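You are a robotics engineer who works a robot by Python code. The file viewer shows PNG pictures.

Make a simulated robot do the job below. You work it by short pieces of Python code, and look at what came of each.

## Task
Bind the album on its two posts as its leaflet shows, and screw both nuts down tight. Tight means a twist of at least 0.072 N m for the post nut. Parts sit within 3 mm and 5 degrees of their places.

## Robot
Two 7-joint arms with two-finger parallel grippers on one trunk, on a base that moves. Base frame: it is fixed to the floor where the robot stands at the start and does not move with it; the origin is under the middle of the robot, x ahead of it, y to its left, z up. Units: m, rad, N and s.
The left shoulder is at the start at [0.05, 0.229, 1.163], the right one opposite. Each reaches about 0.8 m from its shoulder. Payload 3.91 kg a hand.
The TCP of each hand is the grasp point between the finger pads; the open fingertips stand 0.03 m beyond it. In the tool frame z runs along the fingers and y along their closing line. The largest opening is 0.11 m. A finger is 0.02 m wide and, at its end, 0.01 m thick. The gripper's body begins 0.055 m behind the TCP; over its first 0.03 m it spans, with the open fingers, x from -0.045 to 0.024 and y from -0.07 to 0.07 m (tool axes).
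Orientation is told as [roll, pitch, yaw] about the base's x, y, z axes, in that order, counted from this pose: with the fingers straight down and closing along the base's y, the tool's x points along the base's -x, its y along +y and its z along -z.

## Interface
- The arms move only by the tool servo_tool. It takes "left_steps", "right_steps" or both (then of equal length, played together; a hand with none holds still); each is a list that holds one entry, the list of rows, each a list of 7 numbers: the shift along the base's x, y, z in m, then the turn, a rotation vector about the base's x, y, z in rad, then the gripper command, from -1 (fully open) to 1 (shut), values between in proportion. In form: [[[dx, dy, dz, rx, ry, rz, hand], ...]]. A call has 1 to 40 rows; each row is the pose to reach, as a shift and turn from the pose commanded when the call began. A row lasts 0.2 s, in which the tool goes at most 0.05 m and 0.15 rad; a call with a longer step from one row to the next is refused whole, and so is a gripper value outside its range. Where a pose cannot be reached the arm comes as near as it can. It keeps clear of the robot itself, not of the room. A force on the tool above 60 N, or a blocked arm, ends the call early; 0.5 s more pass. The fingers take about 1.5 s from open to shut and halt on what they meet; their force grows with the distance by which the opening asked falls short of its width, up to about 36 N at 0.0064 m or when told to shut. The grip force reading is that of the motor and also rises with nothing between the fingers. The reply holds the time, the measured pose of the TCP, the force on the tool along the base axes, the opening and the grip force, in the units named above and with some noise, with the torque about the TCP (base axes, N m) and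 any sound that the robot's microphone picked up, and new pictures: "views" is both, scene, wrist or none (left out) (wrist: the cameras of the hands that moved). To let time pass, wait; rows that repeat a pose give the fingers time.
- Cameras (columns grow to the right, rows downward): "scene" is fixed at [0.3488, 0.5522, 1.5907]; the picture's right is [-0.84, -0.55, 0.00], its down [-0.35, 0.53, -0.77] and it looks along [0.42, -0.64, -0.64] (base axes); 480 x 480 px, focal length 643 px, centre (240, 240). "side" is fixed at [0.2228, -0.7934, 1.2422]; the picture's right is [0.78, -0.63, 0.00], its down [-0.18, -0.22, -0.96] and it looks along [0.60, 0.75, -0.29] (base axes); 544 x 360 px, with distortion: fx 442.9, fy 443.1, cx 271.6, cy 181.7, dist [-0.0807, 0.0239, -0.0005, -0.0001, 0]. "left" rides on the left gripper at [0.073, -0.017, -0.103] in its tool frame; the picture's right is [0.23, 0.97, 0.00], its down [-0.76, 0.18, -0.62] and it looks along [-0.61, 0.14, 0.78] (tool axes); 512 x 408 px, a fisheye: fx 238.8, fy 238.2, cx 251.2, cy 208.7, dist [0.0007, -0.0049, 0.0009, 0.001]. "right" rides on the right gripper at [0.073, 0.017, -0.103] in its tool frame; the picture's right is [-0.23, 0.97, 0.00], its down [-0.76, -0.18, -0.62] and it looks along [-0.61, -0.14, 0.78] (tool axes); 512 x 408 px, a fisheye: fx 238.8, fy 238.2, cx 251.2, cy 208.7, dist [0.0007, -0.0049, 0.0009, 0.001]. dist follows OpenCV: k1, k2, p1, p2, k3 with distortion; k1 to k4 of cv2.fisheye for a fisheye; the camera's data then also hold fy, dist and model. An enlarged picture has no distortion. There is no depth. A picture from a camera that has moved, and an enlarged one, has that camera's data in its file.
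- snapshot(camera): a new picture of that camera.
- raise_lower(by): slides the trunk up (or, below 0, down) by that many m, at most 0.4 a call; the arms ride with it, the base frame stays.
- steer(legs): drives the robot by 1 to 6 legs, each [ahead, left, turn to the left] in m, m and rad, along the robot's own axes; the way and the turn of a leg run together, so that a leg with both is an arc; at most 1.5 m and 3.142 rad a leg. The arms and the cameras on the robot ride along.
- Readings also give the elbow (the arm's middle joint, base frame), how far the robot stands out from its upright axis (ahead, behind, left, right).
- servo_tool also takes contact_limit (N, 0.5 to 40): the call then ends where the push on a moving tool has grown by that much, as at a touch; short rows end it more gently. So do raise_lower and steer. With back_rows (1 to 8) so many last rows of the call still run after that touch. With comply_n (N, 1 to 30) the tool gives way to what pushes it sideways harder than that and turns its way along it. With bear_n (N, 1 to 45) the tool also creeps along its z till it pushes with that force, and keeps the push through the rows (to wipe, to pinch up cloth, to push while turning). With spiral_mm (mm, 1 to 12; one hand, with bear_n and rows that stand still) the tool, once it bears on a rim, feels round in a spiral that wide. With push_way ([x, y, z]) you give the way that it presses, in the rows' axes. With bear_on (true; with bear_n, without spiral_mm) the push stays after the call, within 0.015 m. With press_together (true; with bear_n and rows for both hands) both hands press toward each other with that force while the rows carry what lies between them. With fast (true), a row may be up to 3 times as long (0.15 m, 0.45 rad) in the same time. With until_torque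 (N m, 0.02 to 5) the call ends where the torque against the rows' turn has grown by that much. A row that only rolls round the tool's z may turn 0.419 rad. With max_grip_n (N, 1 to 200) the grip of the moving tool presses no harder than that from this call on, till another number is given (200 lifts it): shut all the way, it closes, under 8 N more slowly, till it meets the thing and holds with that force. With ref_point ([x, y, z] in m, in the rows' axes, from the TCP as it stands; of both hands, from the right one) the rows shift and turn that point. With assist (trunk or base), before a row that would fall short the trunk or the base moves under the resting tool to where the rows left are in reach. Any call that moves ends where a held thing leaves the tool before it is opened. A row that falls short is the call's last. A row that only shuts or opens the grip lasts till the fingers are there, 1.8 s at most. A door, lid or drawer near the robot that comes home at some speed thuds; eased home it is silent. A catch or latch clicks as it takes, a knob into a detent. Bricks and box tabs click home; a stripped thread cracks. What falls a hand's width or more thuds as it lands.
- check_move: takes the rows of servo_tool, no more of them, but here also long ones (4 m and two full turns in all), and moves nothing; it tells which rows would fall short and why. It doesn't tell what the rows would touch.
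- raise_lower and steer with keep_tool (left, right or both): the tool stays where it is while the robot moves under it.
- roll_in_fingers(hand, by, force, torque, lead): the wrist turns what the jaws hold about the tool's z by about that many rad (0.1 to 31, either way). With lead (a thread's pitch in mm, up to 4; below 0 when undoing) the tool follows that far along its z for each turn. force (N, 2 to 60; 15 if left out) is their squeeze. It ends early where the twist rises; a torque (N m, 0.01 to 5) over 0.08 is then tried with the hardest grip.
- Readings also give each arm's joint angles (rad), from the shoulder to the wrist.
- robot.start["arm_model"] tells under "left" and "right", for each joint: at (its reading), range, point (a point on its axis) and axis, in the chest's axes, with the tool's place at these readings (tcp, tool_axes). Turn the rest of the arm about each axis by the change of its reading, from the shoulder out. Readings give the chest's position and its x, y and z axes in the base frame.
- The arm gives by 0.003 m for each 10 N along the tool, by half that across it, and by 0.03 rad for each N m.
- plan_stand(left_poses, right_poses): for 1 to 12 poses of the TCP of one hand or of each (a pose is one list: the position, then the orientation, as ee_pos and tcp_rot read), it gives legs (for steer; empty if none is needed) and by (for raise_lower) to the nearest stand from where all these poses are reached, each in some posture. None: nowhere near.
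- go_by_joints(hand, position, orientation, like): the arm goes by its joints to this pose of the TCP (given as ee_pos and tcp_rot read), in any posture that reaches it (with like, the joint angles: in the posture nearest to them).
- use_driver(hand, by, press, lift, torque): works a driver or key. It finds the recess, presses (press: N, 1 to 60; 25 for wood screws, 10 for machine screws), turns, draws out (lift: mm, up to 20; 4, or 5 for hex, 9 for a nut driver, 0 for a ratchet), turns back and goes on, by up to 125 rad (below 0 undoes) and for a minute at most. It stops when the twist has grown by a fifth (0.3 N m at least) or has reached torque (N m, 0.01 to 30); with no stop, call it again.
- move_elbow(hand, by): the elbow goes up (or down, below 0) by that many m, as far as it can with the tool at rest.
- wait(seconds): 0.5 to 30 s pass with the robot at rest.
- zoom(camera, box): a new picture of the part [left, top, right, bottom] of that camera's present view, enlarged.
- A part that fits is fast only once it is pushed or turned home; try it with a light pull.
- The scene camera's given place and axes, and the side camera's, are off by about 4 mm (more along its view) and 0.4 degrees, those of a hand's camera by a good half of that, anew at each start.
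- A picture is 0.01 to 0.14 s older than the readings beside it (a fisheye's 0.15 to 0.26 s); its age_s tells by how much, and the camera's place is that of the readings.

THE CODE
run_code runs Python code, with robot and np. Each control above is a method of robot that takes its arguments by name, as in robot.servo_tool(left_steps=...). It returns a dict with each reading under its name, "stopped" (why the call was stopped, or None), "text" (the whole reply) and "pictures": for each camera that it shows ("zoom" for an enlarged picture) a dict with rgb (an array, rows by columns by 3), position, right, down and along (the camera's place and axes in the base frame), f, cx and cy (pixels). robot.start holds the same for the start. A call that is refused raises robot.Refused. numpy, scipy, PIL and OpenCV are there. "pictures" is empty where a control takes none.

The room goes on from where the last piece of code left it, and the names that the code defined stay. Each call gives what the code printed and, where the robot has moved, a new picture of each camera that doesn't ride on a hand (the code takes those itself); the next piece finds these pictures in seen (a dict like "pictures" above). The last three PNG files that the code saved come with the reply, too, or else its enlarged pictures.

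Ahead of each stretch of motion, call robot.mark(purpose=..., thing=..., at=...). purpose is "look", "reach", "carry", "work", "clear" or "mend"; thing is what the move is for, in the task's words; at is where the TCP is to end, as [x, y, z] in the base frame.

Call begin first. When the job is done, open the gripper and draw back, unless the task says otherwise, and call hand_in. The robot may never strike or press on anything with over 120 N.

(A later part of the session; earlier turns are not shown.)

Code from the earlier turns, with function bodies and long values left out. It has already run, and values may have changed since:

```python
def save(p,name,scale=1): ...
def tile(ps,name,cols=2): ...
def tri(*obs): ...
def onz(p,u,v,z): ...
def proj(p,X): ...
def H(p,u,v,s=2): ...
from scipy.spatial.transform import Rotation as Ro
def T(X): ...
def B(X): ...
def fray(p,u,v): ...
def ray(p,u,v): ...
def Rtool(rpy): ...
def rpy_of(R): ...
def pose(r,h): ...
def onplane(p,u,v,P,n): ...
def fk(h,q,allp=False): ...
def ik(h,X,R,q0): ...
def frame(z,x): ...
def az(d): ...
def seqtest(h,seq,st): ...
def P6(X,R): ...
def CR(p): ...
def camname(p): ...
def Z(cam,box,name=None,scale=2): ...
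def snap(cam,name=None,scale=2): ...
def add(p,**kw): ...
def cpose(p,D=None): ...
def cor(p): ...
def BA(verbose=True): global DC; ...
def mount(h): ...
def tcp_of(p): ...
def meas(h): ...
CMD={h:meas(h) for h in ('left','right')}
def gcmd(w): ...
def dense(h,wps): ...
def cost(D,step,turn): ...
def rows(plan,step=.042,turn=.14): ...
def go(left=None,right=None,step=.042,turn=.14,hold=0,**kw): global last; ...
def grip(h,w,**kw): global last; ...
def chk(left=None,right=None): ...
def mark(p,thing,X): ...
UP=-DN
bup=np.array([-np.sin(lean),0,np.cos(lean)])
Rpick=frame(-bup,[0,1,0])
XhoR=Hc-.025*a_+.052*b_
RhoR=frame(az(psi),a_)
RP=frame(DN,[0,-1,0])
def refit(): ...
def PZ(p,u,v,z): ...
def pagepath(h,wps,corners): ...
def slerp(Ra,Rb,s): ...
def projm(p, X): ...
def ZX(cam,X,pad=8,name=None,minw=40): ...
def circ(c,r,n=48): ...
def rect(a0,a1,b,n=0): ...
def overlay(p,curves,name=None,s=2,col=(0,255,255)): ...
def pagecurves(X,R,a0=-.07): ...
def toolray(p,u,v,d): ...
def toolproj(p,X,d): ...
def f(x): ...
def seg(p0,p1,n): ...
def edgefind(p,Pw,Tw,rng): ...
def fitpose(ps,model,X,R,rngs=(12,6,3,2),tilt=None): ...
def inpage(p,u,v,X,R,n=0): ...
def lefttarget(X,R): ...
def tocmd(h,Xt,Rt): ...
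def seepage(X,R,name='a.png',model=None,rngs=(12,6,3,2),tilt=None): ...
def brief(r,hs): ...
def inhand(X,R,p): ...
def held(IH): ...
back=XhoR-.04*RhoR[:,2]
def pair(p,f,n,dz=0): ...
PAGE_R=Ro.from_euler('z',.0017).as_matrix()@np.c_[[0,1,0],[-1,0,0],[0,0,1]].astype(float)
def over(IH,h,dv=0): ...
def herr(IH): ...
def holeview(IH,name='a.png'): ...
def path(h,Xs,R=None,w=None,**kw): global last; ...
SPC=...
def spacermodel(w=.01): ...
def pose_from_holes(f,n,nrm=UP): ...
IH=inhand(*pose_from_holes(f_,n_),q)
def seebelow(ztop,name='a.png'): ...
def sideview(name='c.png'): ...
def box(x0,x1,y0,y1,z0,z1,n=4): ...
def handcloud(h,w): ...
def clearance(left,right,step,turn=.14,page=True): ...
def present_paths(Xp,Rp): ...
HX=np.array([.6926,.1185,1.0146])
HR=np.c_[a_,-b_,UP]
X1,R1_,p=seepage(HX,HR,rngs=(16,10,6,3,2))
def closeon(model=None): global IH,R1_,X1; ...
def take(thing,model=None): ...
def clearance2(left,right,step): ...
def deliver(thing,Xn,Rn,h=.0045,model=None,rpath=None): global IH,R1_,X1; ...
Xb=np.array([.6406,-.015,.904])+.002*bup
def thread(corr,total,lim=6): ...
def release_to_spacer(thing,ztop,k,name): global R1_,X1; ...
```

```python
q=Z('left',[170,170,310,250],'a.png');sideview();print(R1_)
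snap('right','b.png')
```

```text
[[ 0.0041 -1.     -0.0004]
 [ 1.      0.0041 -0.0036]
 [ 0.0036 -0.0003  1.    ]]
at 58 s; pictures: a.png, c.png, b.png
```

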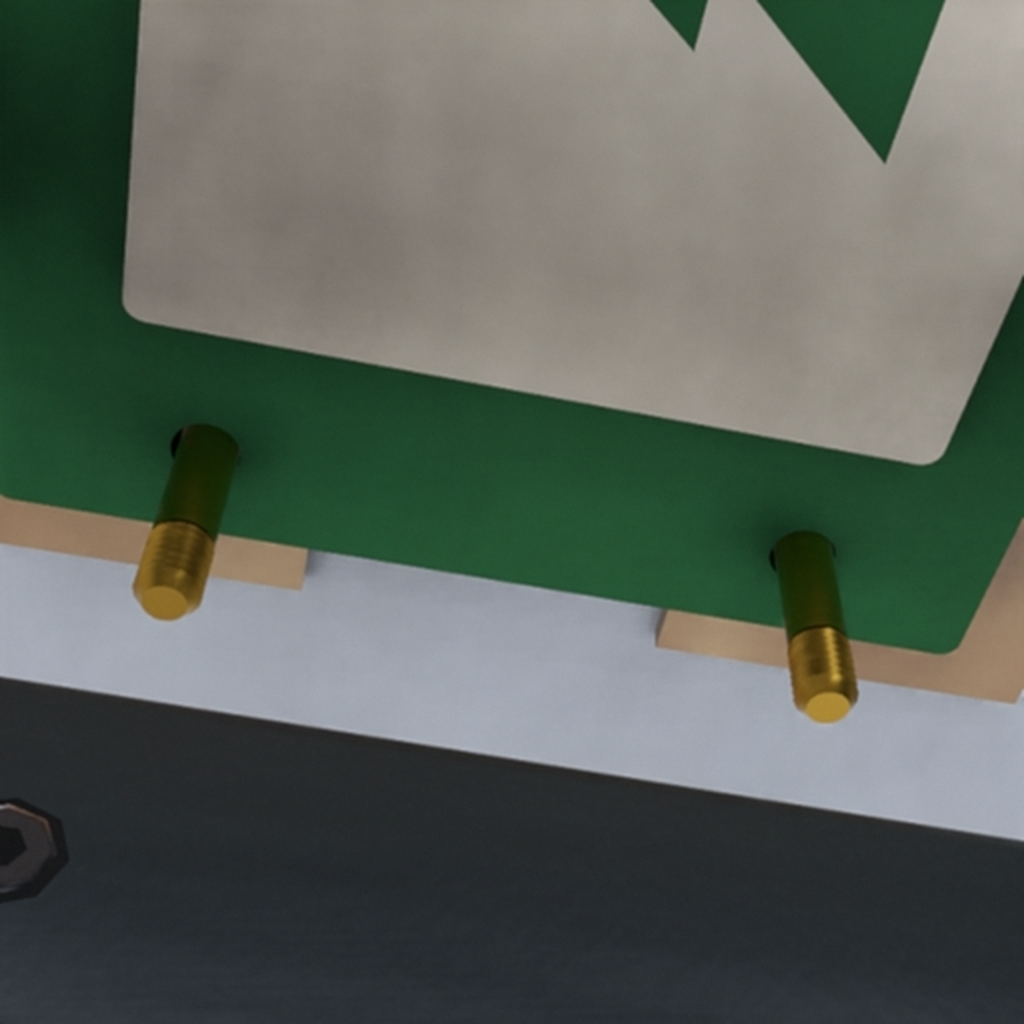

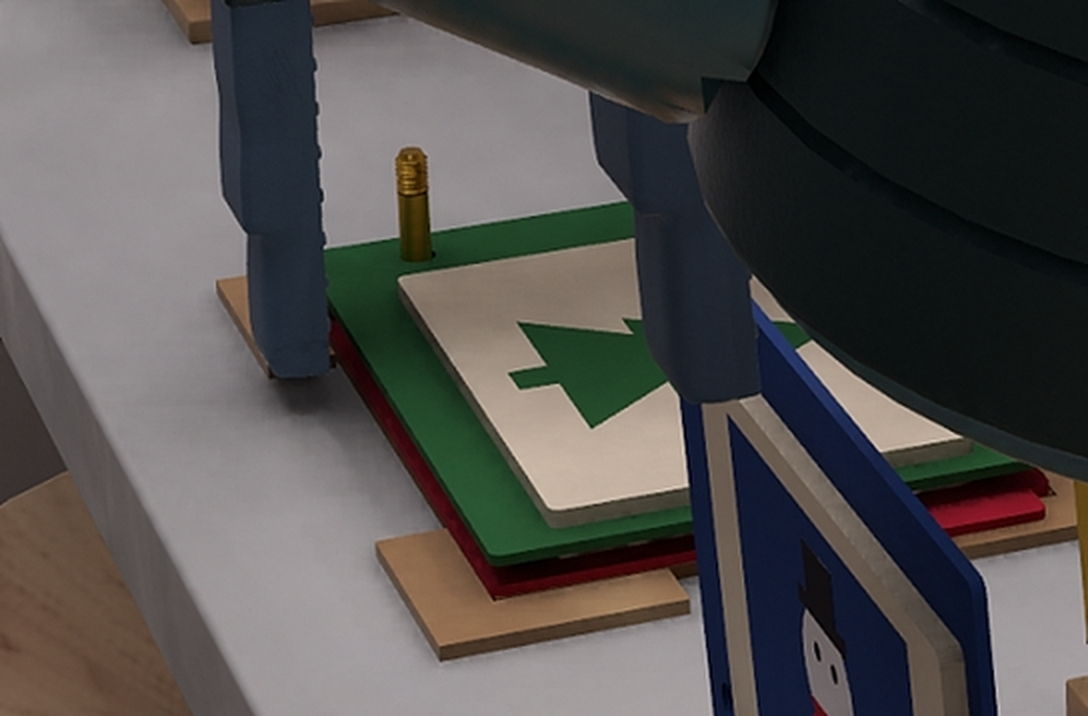

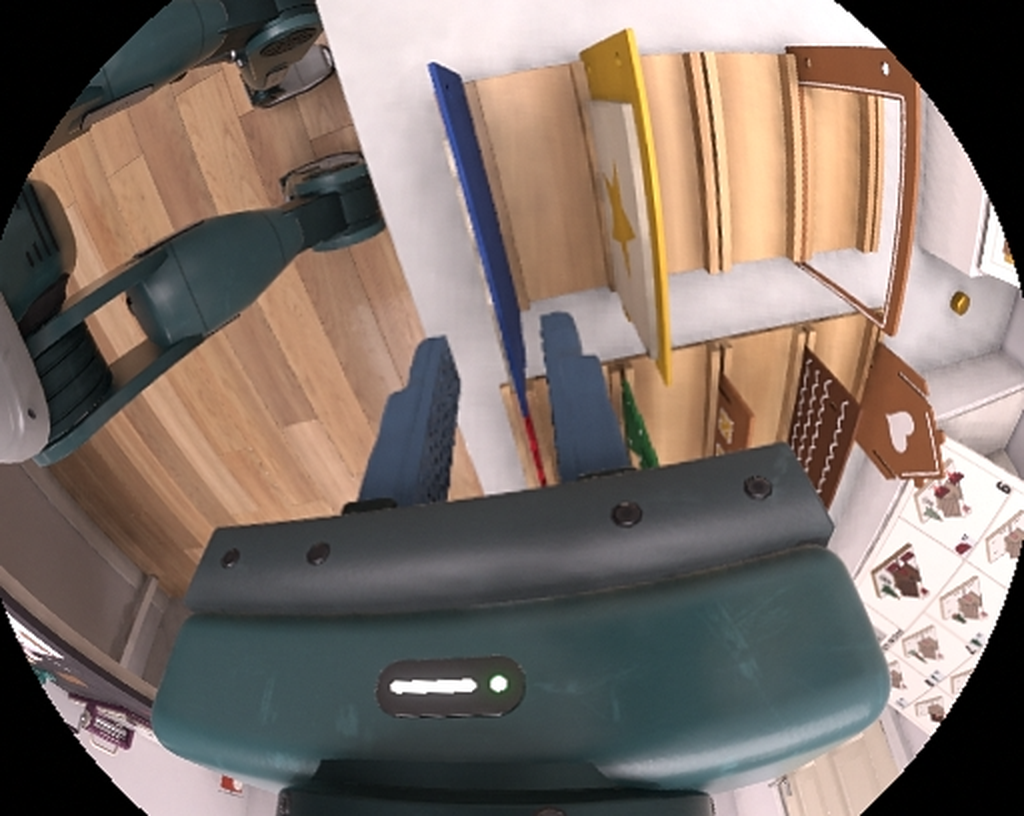

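```python
print(pair(q,(165.5,602),(826.5,707.5)))
def to_spacer(k,name):
    mark('reach',name,SPC[k]+.024*UP)
    L=CMD['left'][0]
    go(left=[(L+.02*UP,None),([L[0]+.04,L[1],.882],RP),(SPC[k]+[-.04,-.003,.06],RP),(SPC[k]+.04*UP,RP)],step=.03)
    return ZX('left',pagecurves(SPC[k]-[0,.06,0],PAGE_R,.05)[0],name='a.png')
q=to_spacer(2,'second spacer')
```

```text
(array([0.7131, 0.2974, 0.8294]), array([0.6531, 0.2975, 0.8294]))
t 60.3 stopped: None
  > left joints allow a turn about the tool's z of: [2.094, -3.84]
  left at [0.8644 0.288  0.8542] off(mm) [-0.79 -0.58  0.28] rot off [-0.0015  0.009  -0.0111] F [-0.5 -0.9  0.9] M [ 0.01  0.02 -0.02] w 0.1099 gf 0.1 q [1.571, 0.426, -1.963, 1.222, -1.422, 1.208, -0.815] elbow [0.65 0.47 1.15]
  trunk [-0.38, 0.123]
at 60 s; pictures: scene, side, a.png
```

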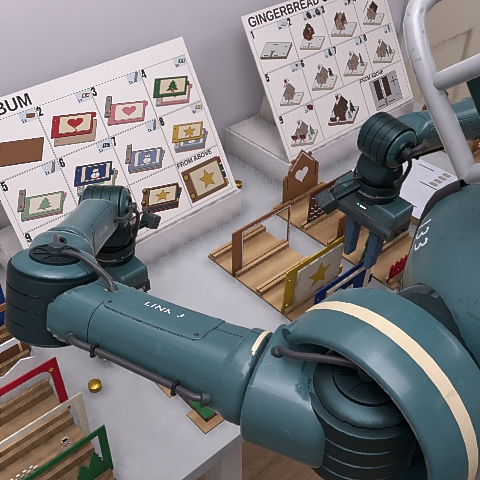

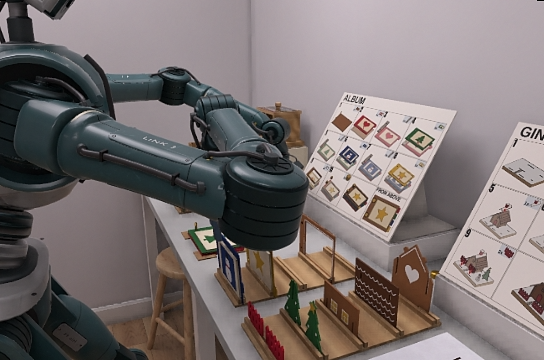

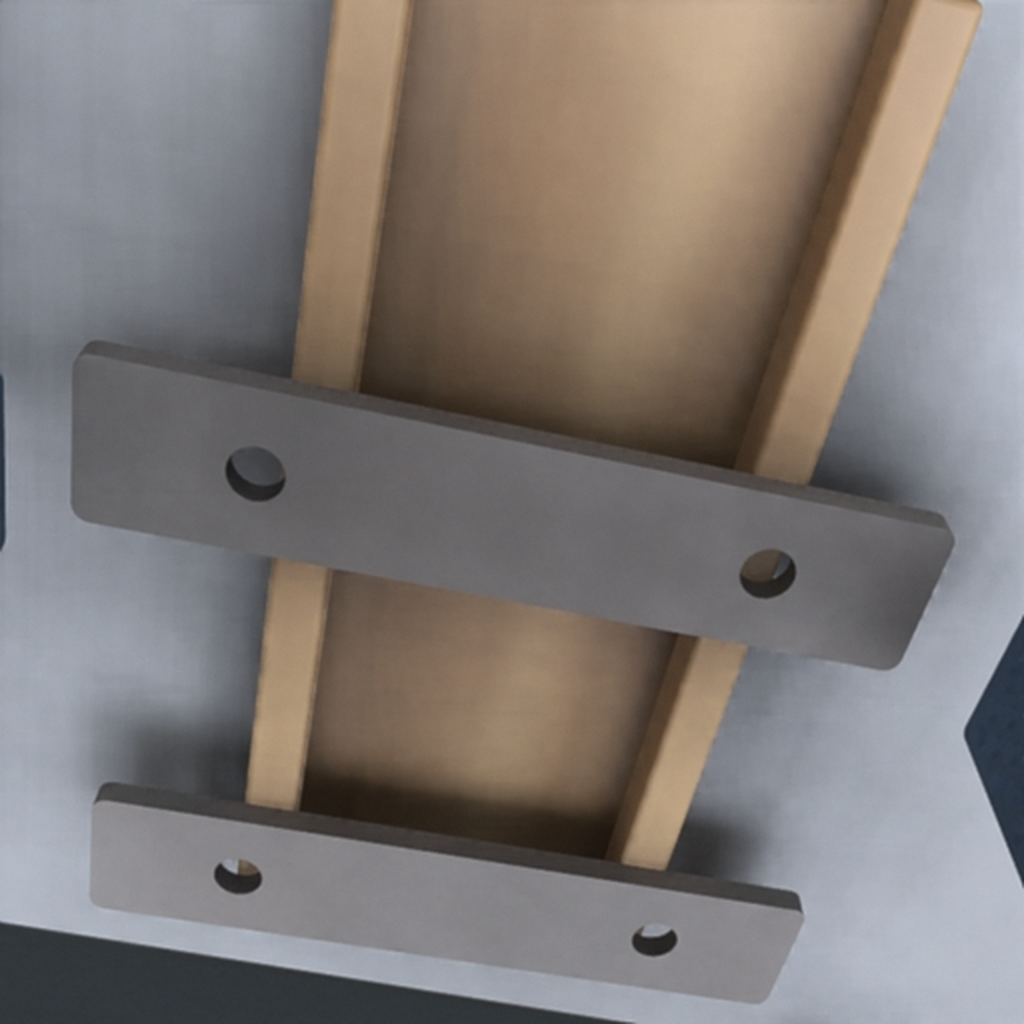

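```python
CMD['left']=(CMD['left'][0],Ro.from_rotvec([0.001,.006,-.006]).as_matrix()@CMD['left'][1])
f_,n_=pair(q,(256,473.5),(767.5,573.5));print(f_,n_)
f2,n2=pair(q,(238,876),(654.5,940));print(f2,n2)
SPC[2]=(f_+n_)/2;SPC[1]=(f2+n2)/2
def takespacer(k):
    Xt,Rt=tocmd('left',SPC[k]+.024*UP,RP)
    go(left=[(Xt,Rt)],step=.008)
    grip('left',0,max_grip_n=22)
    return ZX('left',pagecurves(SPC[k]-[0,.06,0],PAGE_R,.05)[0],name='a.png',pad=2)
q=takespacer(2)
```

```text
[0.895  0.2887 0.8129] [0.835  0.2886 0.8129]
[0.892  0.3499 0.8131] [0.832  0.3498 0.8131]
t 61.3 stopped: None
  > left joints allow a turn about the tool's z of: [2.094, -3.84]
  left at [0.8653 0.2891 0.8378] off(mm) [-0.47 -0.17  1.28] rot off [-0.0033 -0.0026 -0.0006] F [-1.2 -0.2 -0.5] M [-0.01 -0.01 -0.01] w 0.1099 gf 0.0 q [1.539, 0.421, -1.972, 1.206, -1.447, 1.169, -0.799] elbow [0.65 0.47 1.14]
  trunk [-0.38, 0.123]
t 62.3 stopped: None
  > left joints allow a turn about the tool's z of: [2.094, -3.84]
  left at [0.8655 0.289  0.8378] off(mm) [-0.33 -0.23  1.18] rot off [-0.0032 -0.0027 -0.0007] F [-0.1  0.1 -0.6] M [-0.01 -0.02 -0.01] w 0.0996 gf 21.1 q [1.539, 0.419, -1.972, 1.206, -1.447, 1.169, -0.801] elbow [0.65 0.47 1.14]
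  trunk [-0.38, 0.123]
at 62 s; pictures: scene, side, a.png
```

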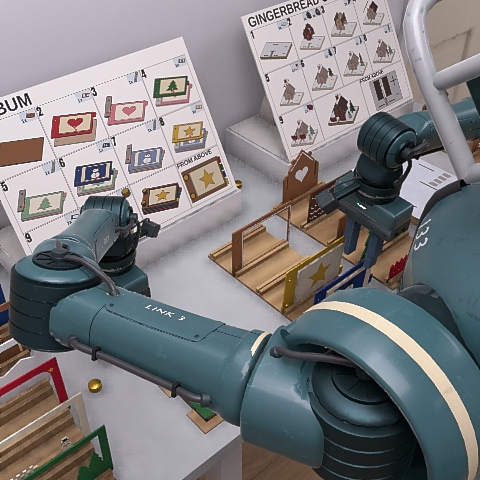

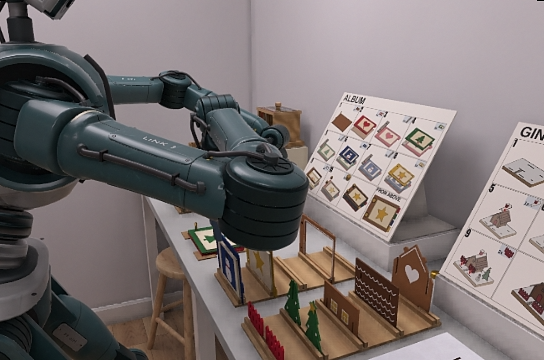

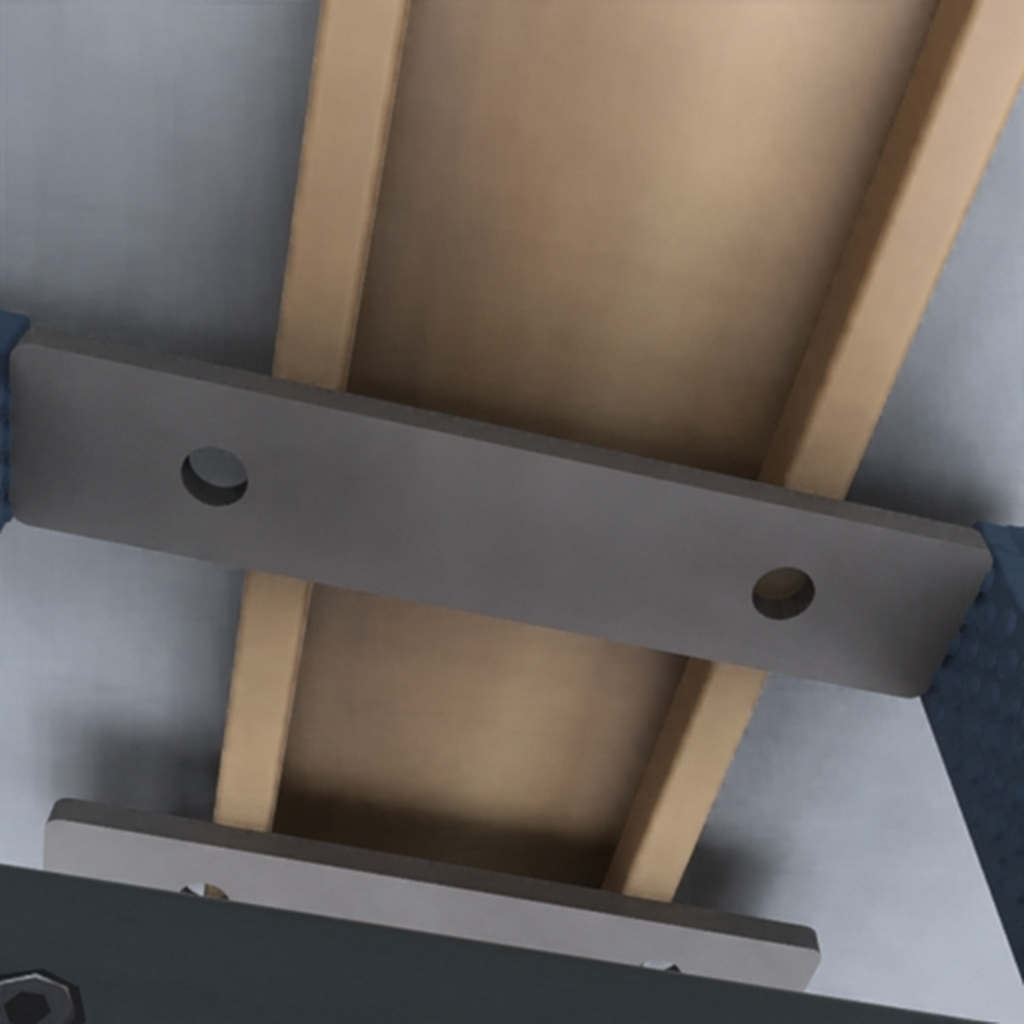

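```python
POST=np.array([.6822,.2982,.8285])
def carryspacer(name,ztop):
    Xt,Rt=over(IH,.0068,-.0007)
    mark('carry',name,Xt-.018*UP)
    L=CMD['left'][0]
    go(left=[(L+[-.002,0,.015],None),([L[0]-.05,L[1]*.75+Xt[1]*.25,L[2]+.04],Rt),(Xt+[.02,0,.018],Rt),(Xt+[0,0,.006],Rt),(Xt,Rt)],step=.025)
    herr(IH);holeview(IH);seebelow(ztop,'b.png')
    q=ZX('left',[POST+[.036,0,0],POST+[-.036,0,0],POST+[0,-.01,-.03]],pad=2)
    overlay(q,[circ(POST*[1,1,0]+[s*.03,0,ztop],.003) for s in(-1,1)],'c.png');return q
f_,n_=pair(q,(214.5,476.5),(783.5,593));print(f_,n_)
IH=inhand(*pose_from_holes(f_,n_),q)
q=carryspacer('second spacer',.807)
```

```text
[0.8955 0.2891 0.8146] [0.8355 0.2887 0.8146]
t 64.8 stopped: None
  > left joints allow a turn about the tool's z of: [2.793, -3.316]
  left at [0.6832 0.2964 0.86  ] off(mm) [ 1.02 -1.15  1.58] rot off [ 0.0006 -0.0003  0.006 ] F [-0.4 -0.3 -0.3] M [0.03 0.02 0.01] w 0.0996 gf 21.2 q [1.702, 0.745, -2.115, 2.077, -1.719, 1.126, -0.229] elbow [0.6  0.55 1.18]
  trunk [-0.38, 0.123]
holes minus post tops mm [ 1.03 -1.66  8.39] [ 1.03 -2.02  8.38] normal [-0.0003 -0.0006  1.    ]
fit pts 163 inliers 154
post tops from page [0.6837 0.2972 0.8291] [ 1.4908 -0.9897  0.6002] [0.0027 1.     0.0022] [-0.0046 -0.0021  1.    ]
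at 65 s; pictures: scene, side, a.png, b.png, c.png
```

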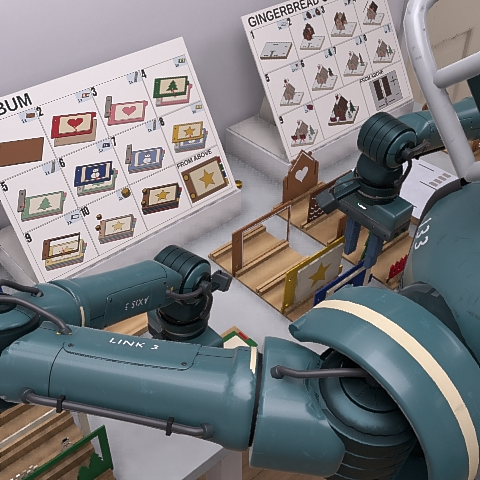

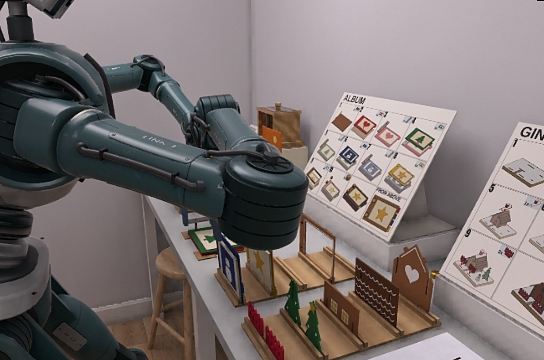

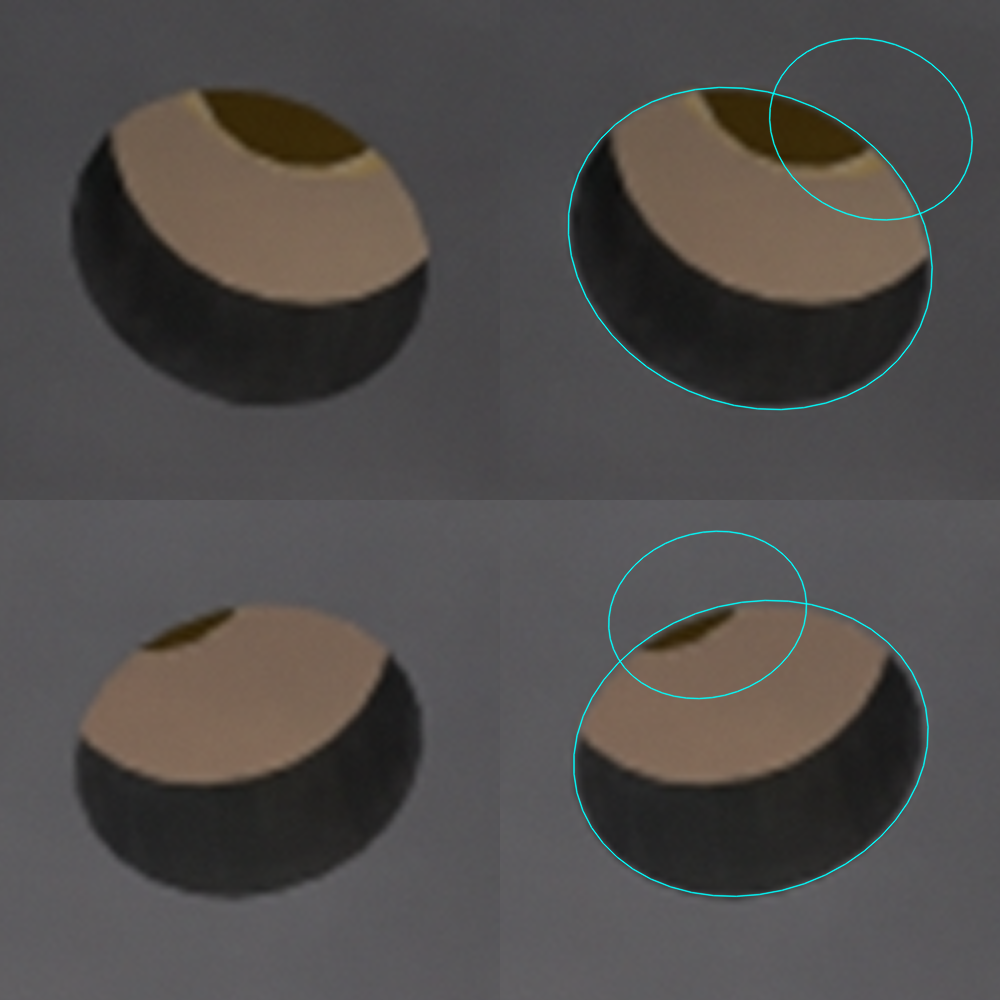

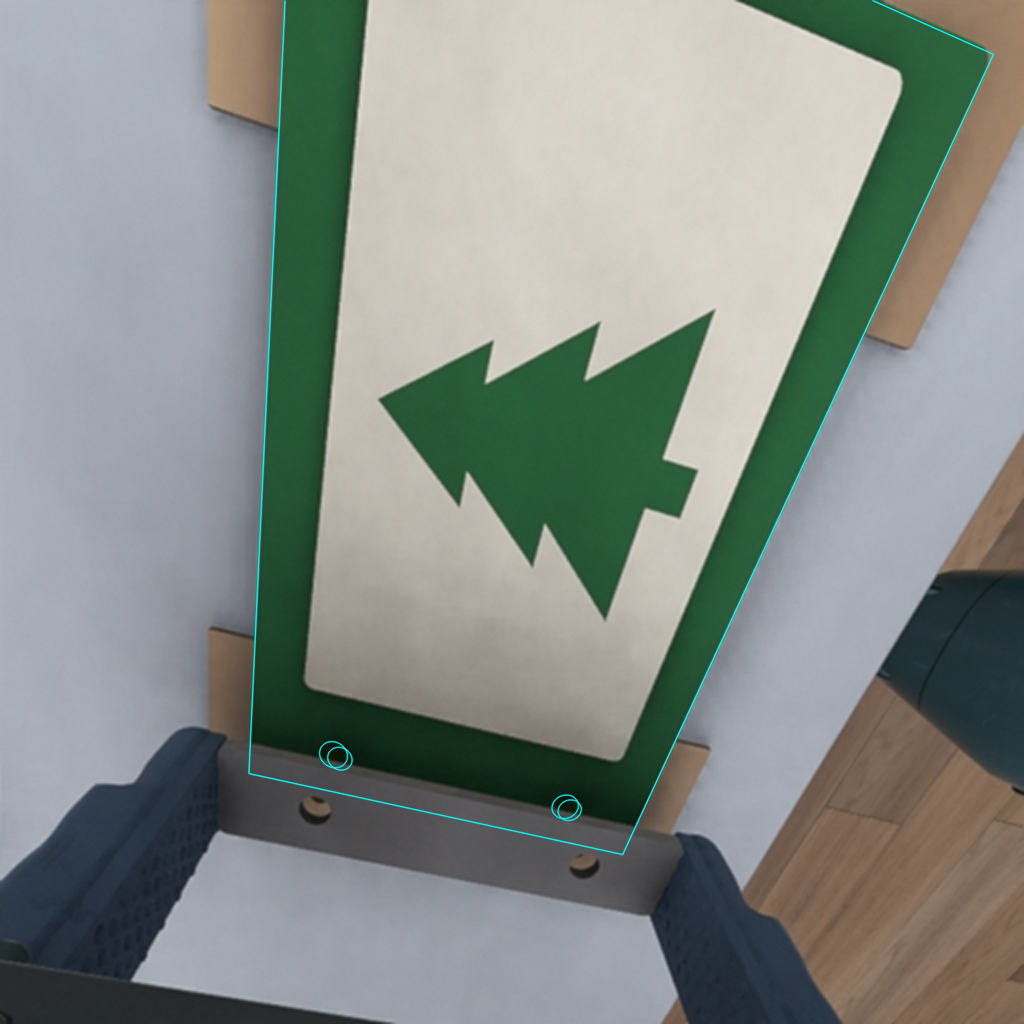

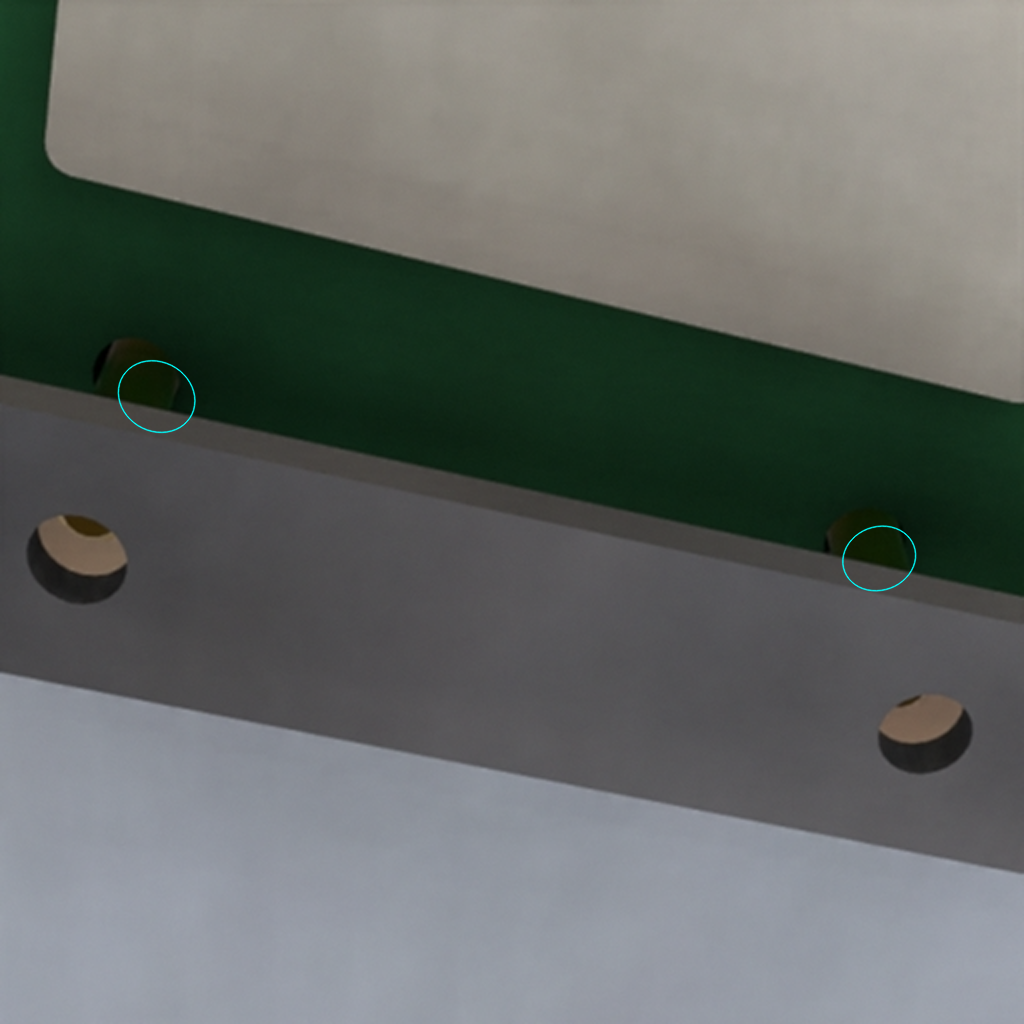

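```python
thread([.0002,.0011],.0195)
herr(IH);q=Z('left',[150,110,345,245],'b.png')
```

```text
t 68.0 stopped: None
  > left joints allow a turn about the tool's z of: [2.793, -3.316]
  left at [0.6827 0.2985 0.8399] off(mm) [ 0.27 -0.15  0.96] rot off [-0.0005  0.0029  0.0051] F [ 0.4 -0.4  1. ] M [0.02 0.09 0.03] w 0.0996 gf 21.1 q [1.658, 0.735, -2.129, 2.049, -1.759, 1.096, -0.227] elbow [0.6  0.55 1.17]
  trunk [-0.38, 0.123]
holes minus post tops mm [  0.4    0.39 -11.83] [  0.41   0.09 -11.65] normal [0.0029 0.0005 1.    ]
at 68 s; pictures: scene, side, b.png
```

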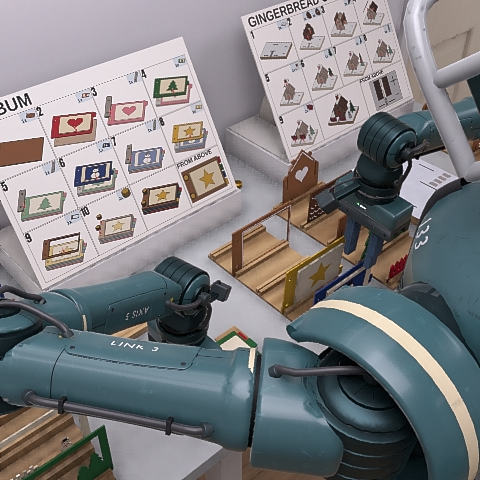

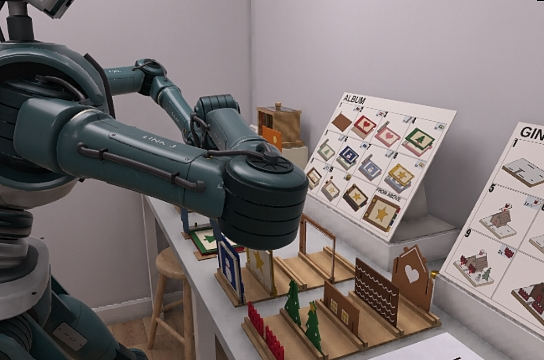

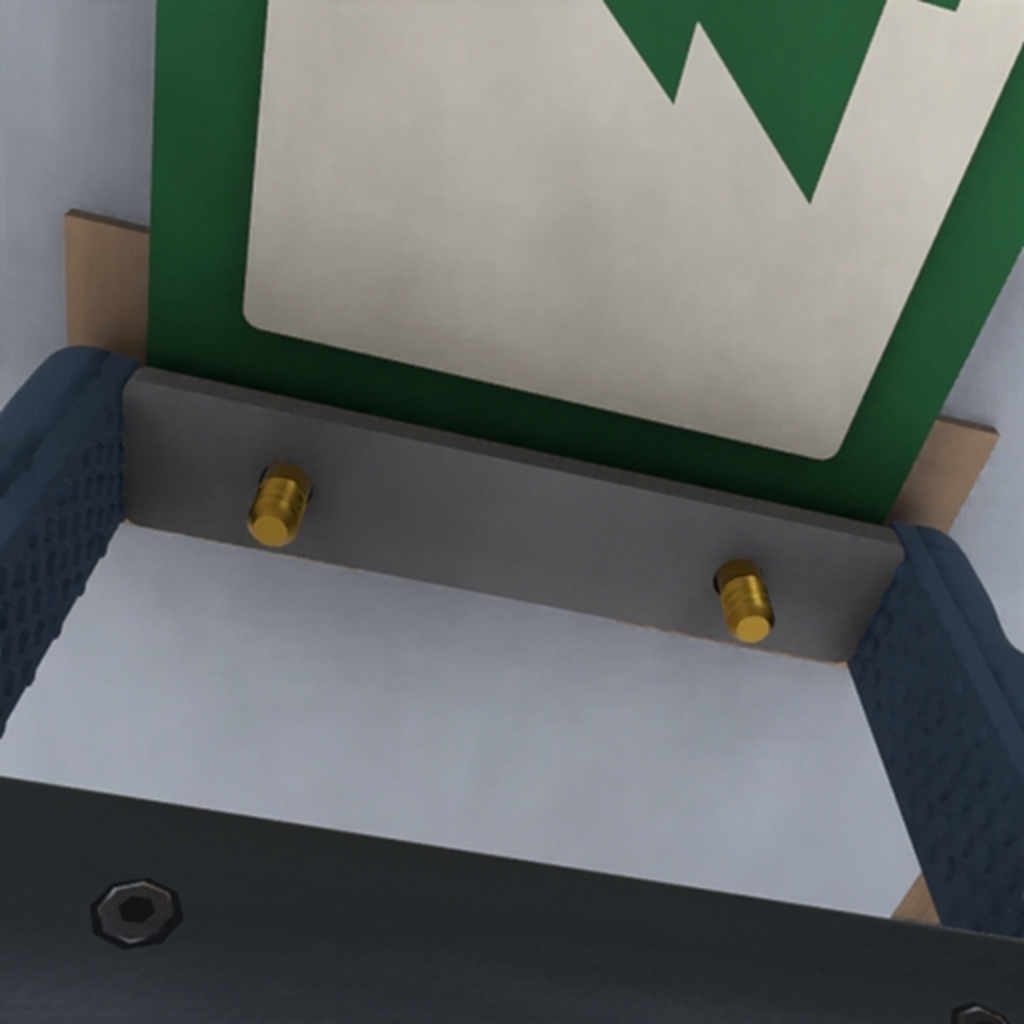

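```python
mark('clear','second spacer',CMD['left'][0]+.03*UP)
grip('left',.11)
mark('reach','blue snowman page',Xb)
go(right=[(Xb,Rpick,.03)],step=.015)
grip('right',0,max_grip_n=25)
q=Z('left',[150,110,345,245],'b.png');snap('right','a.png')
l_,r_=present_paths(Xb,Rpick);print(clearance(l_,r_,.03))
print(robot.check_move(**rows(dict(left=l_,right=r_),.03,.14))['text'])
```

```text
t 68.6 stopped: None
  > left joints allow a turn about the tool's z of: [2.793, -3.316]
  left at [0.6826 0.2985 0.8399] off(mm) [ 0.25 -0.23  0.98] rot off [-0.0004  0.0037  0.0047] F [ 0.  -0.4  0.5] M [-0.02 -0.01  0.05] w 0.1098 gf 0.1 q [1.658, 0.735, -2.129, 2.047, -1.759, 1.098, -0.227] elbow [0.6  0.55 1.17]
  trunk [-0.38, 0.123]
t 69.9 stopped: None
  > right joints allow a turn about the tool's z of: [3.142, -2.967]
  right at [ 0.6408 -0.0137  0.9067] off(mm) [0.29 1.35 0.68] rot off [ 0.0021 -0.0009  0.0029] F [ 0.2 -0.  -0.9] M [0.   0.02 0.02] w 0.0298 gf 0.1 q [1.164, 0.796, -1.388, 2.292, -1.918, 1.662, -0.12] elbow [ 0.58 -0.31  1.07]
  trunk [-0.38, 0.123]
t 71.6 stopped: None
  > right joints allow a turn about the tool's z of: [3.142, -2.967]
  right at [ 0.6401 -0.0135  0.9071] off(mm) [-0.36  1.51  1.08] rot off [0.0004 0.0048 0.0049] F [-2.   0.3  0.6] M [0.08 0.28 0.  ] w 0.0049 gf 22.4 q [1.166, 0.796, -1.388, 2.29, -1.911, 1.663, -0.122] elbow [ 0.58 -0.31  1.07]
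  trunk [-0.38, 0.123]
[0.107 0.109 0.111 0.114 0.115 0.107 0.099 0.093 0.093 0.1   0.112 0.094
 0.075 0.055 0.036 0.021 0.016 0.015 0.014 0.014]
every row is in reach
at 72 s; pictures: scene, side, b.png, a.png
```

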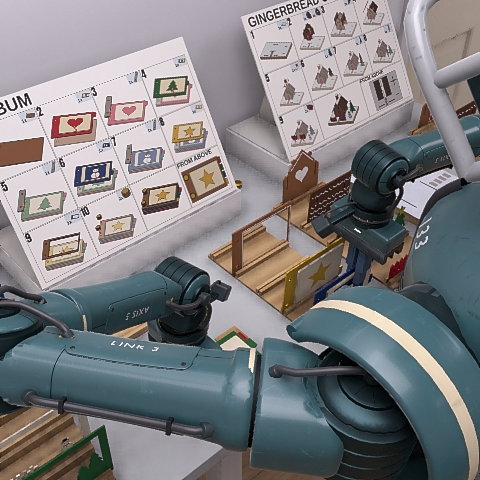

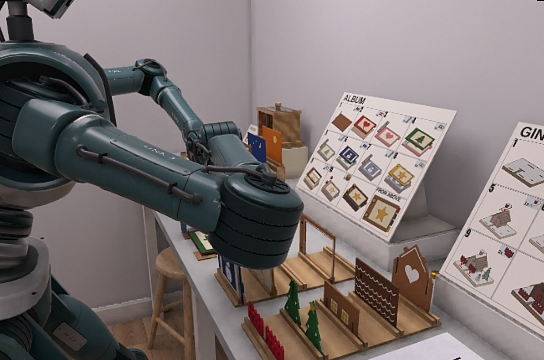

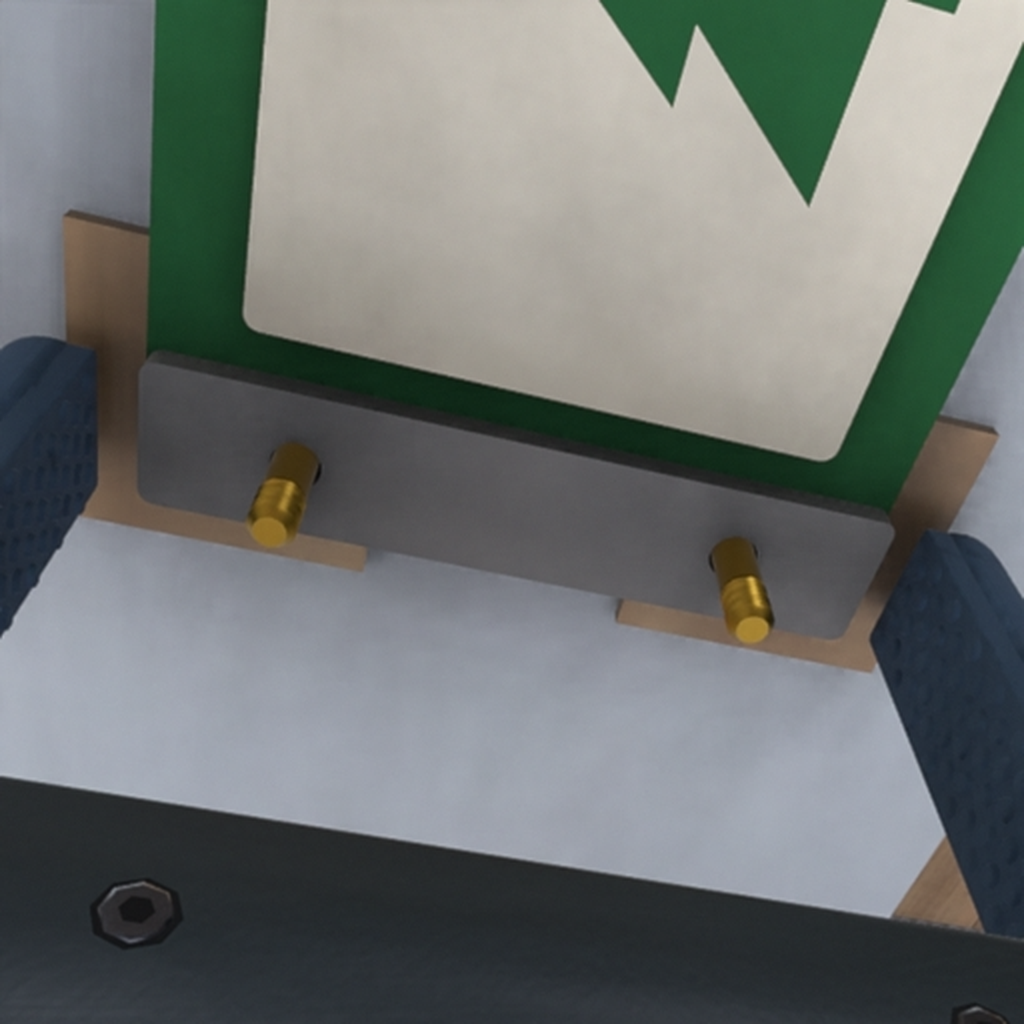

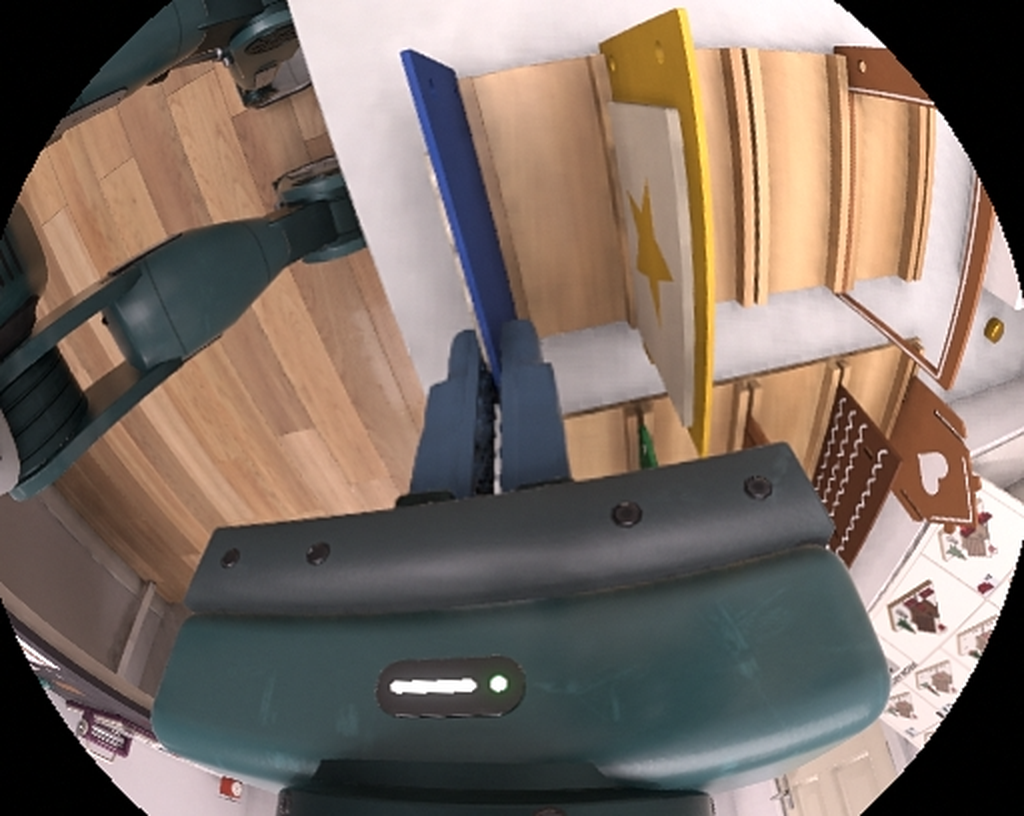

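```python
FT=Z('right',[100,0,230,140],'c.png')
mark('carry','blue snowman page',XhoR)
go(left=l_,right=r_,step=.03)
X1,R1_,p=seepage(HX,HR,rngs=(16,10,6,3,2))
```

```text
t 76.1 stopped: None
  > left joints allow a turn about the tool's z of: [1.571, -5.061]
  > right joints allow a turn about the tool's z of: [3.84, -3.491]
  left at [0.7221 0.1268 1.0668] off(mm) [-0.1  -0.39  0.75] rot off [-0.0018 -0.0032  0.0045] F [-0.8 -0.   0.2] M [-0.01 -0.01  0.02] w 0.1098 gf 0.0 q [1.962, 0.257, -1.717, 1.674, -1.201, 1.492, -1.503] elbow [0.64 0.42 1.28]
  right at [0.6785 0.0641 1.0193] off(mm) [-0.82  0.76 -0.69] rot off [-0.0037 -0.0002 -0.0015] F [ 0.6  0.1 -0.1] M [-0.02 -0.01 -0.01] w 0.0049 gf 22.3 q [0.785, 0.895, -1.028, 1.881, -0.496, 0.984, 0.042] elbow [ 0.51 -0.33  1.02]
  trunk [-0.38, 0.123]
fit pts 127 inliers 121
page [0.6915 0.1202 1.0147] TCP in page mm [31.2156 -2.8025 52.0053] rot [ 0.0171 -0.0028 -0.003 ]
at 76 s; pictures: scene, side, c.png, a.png
```

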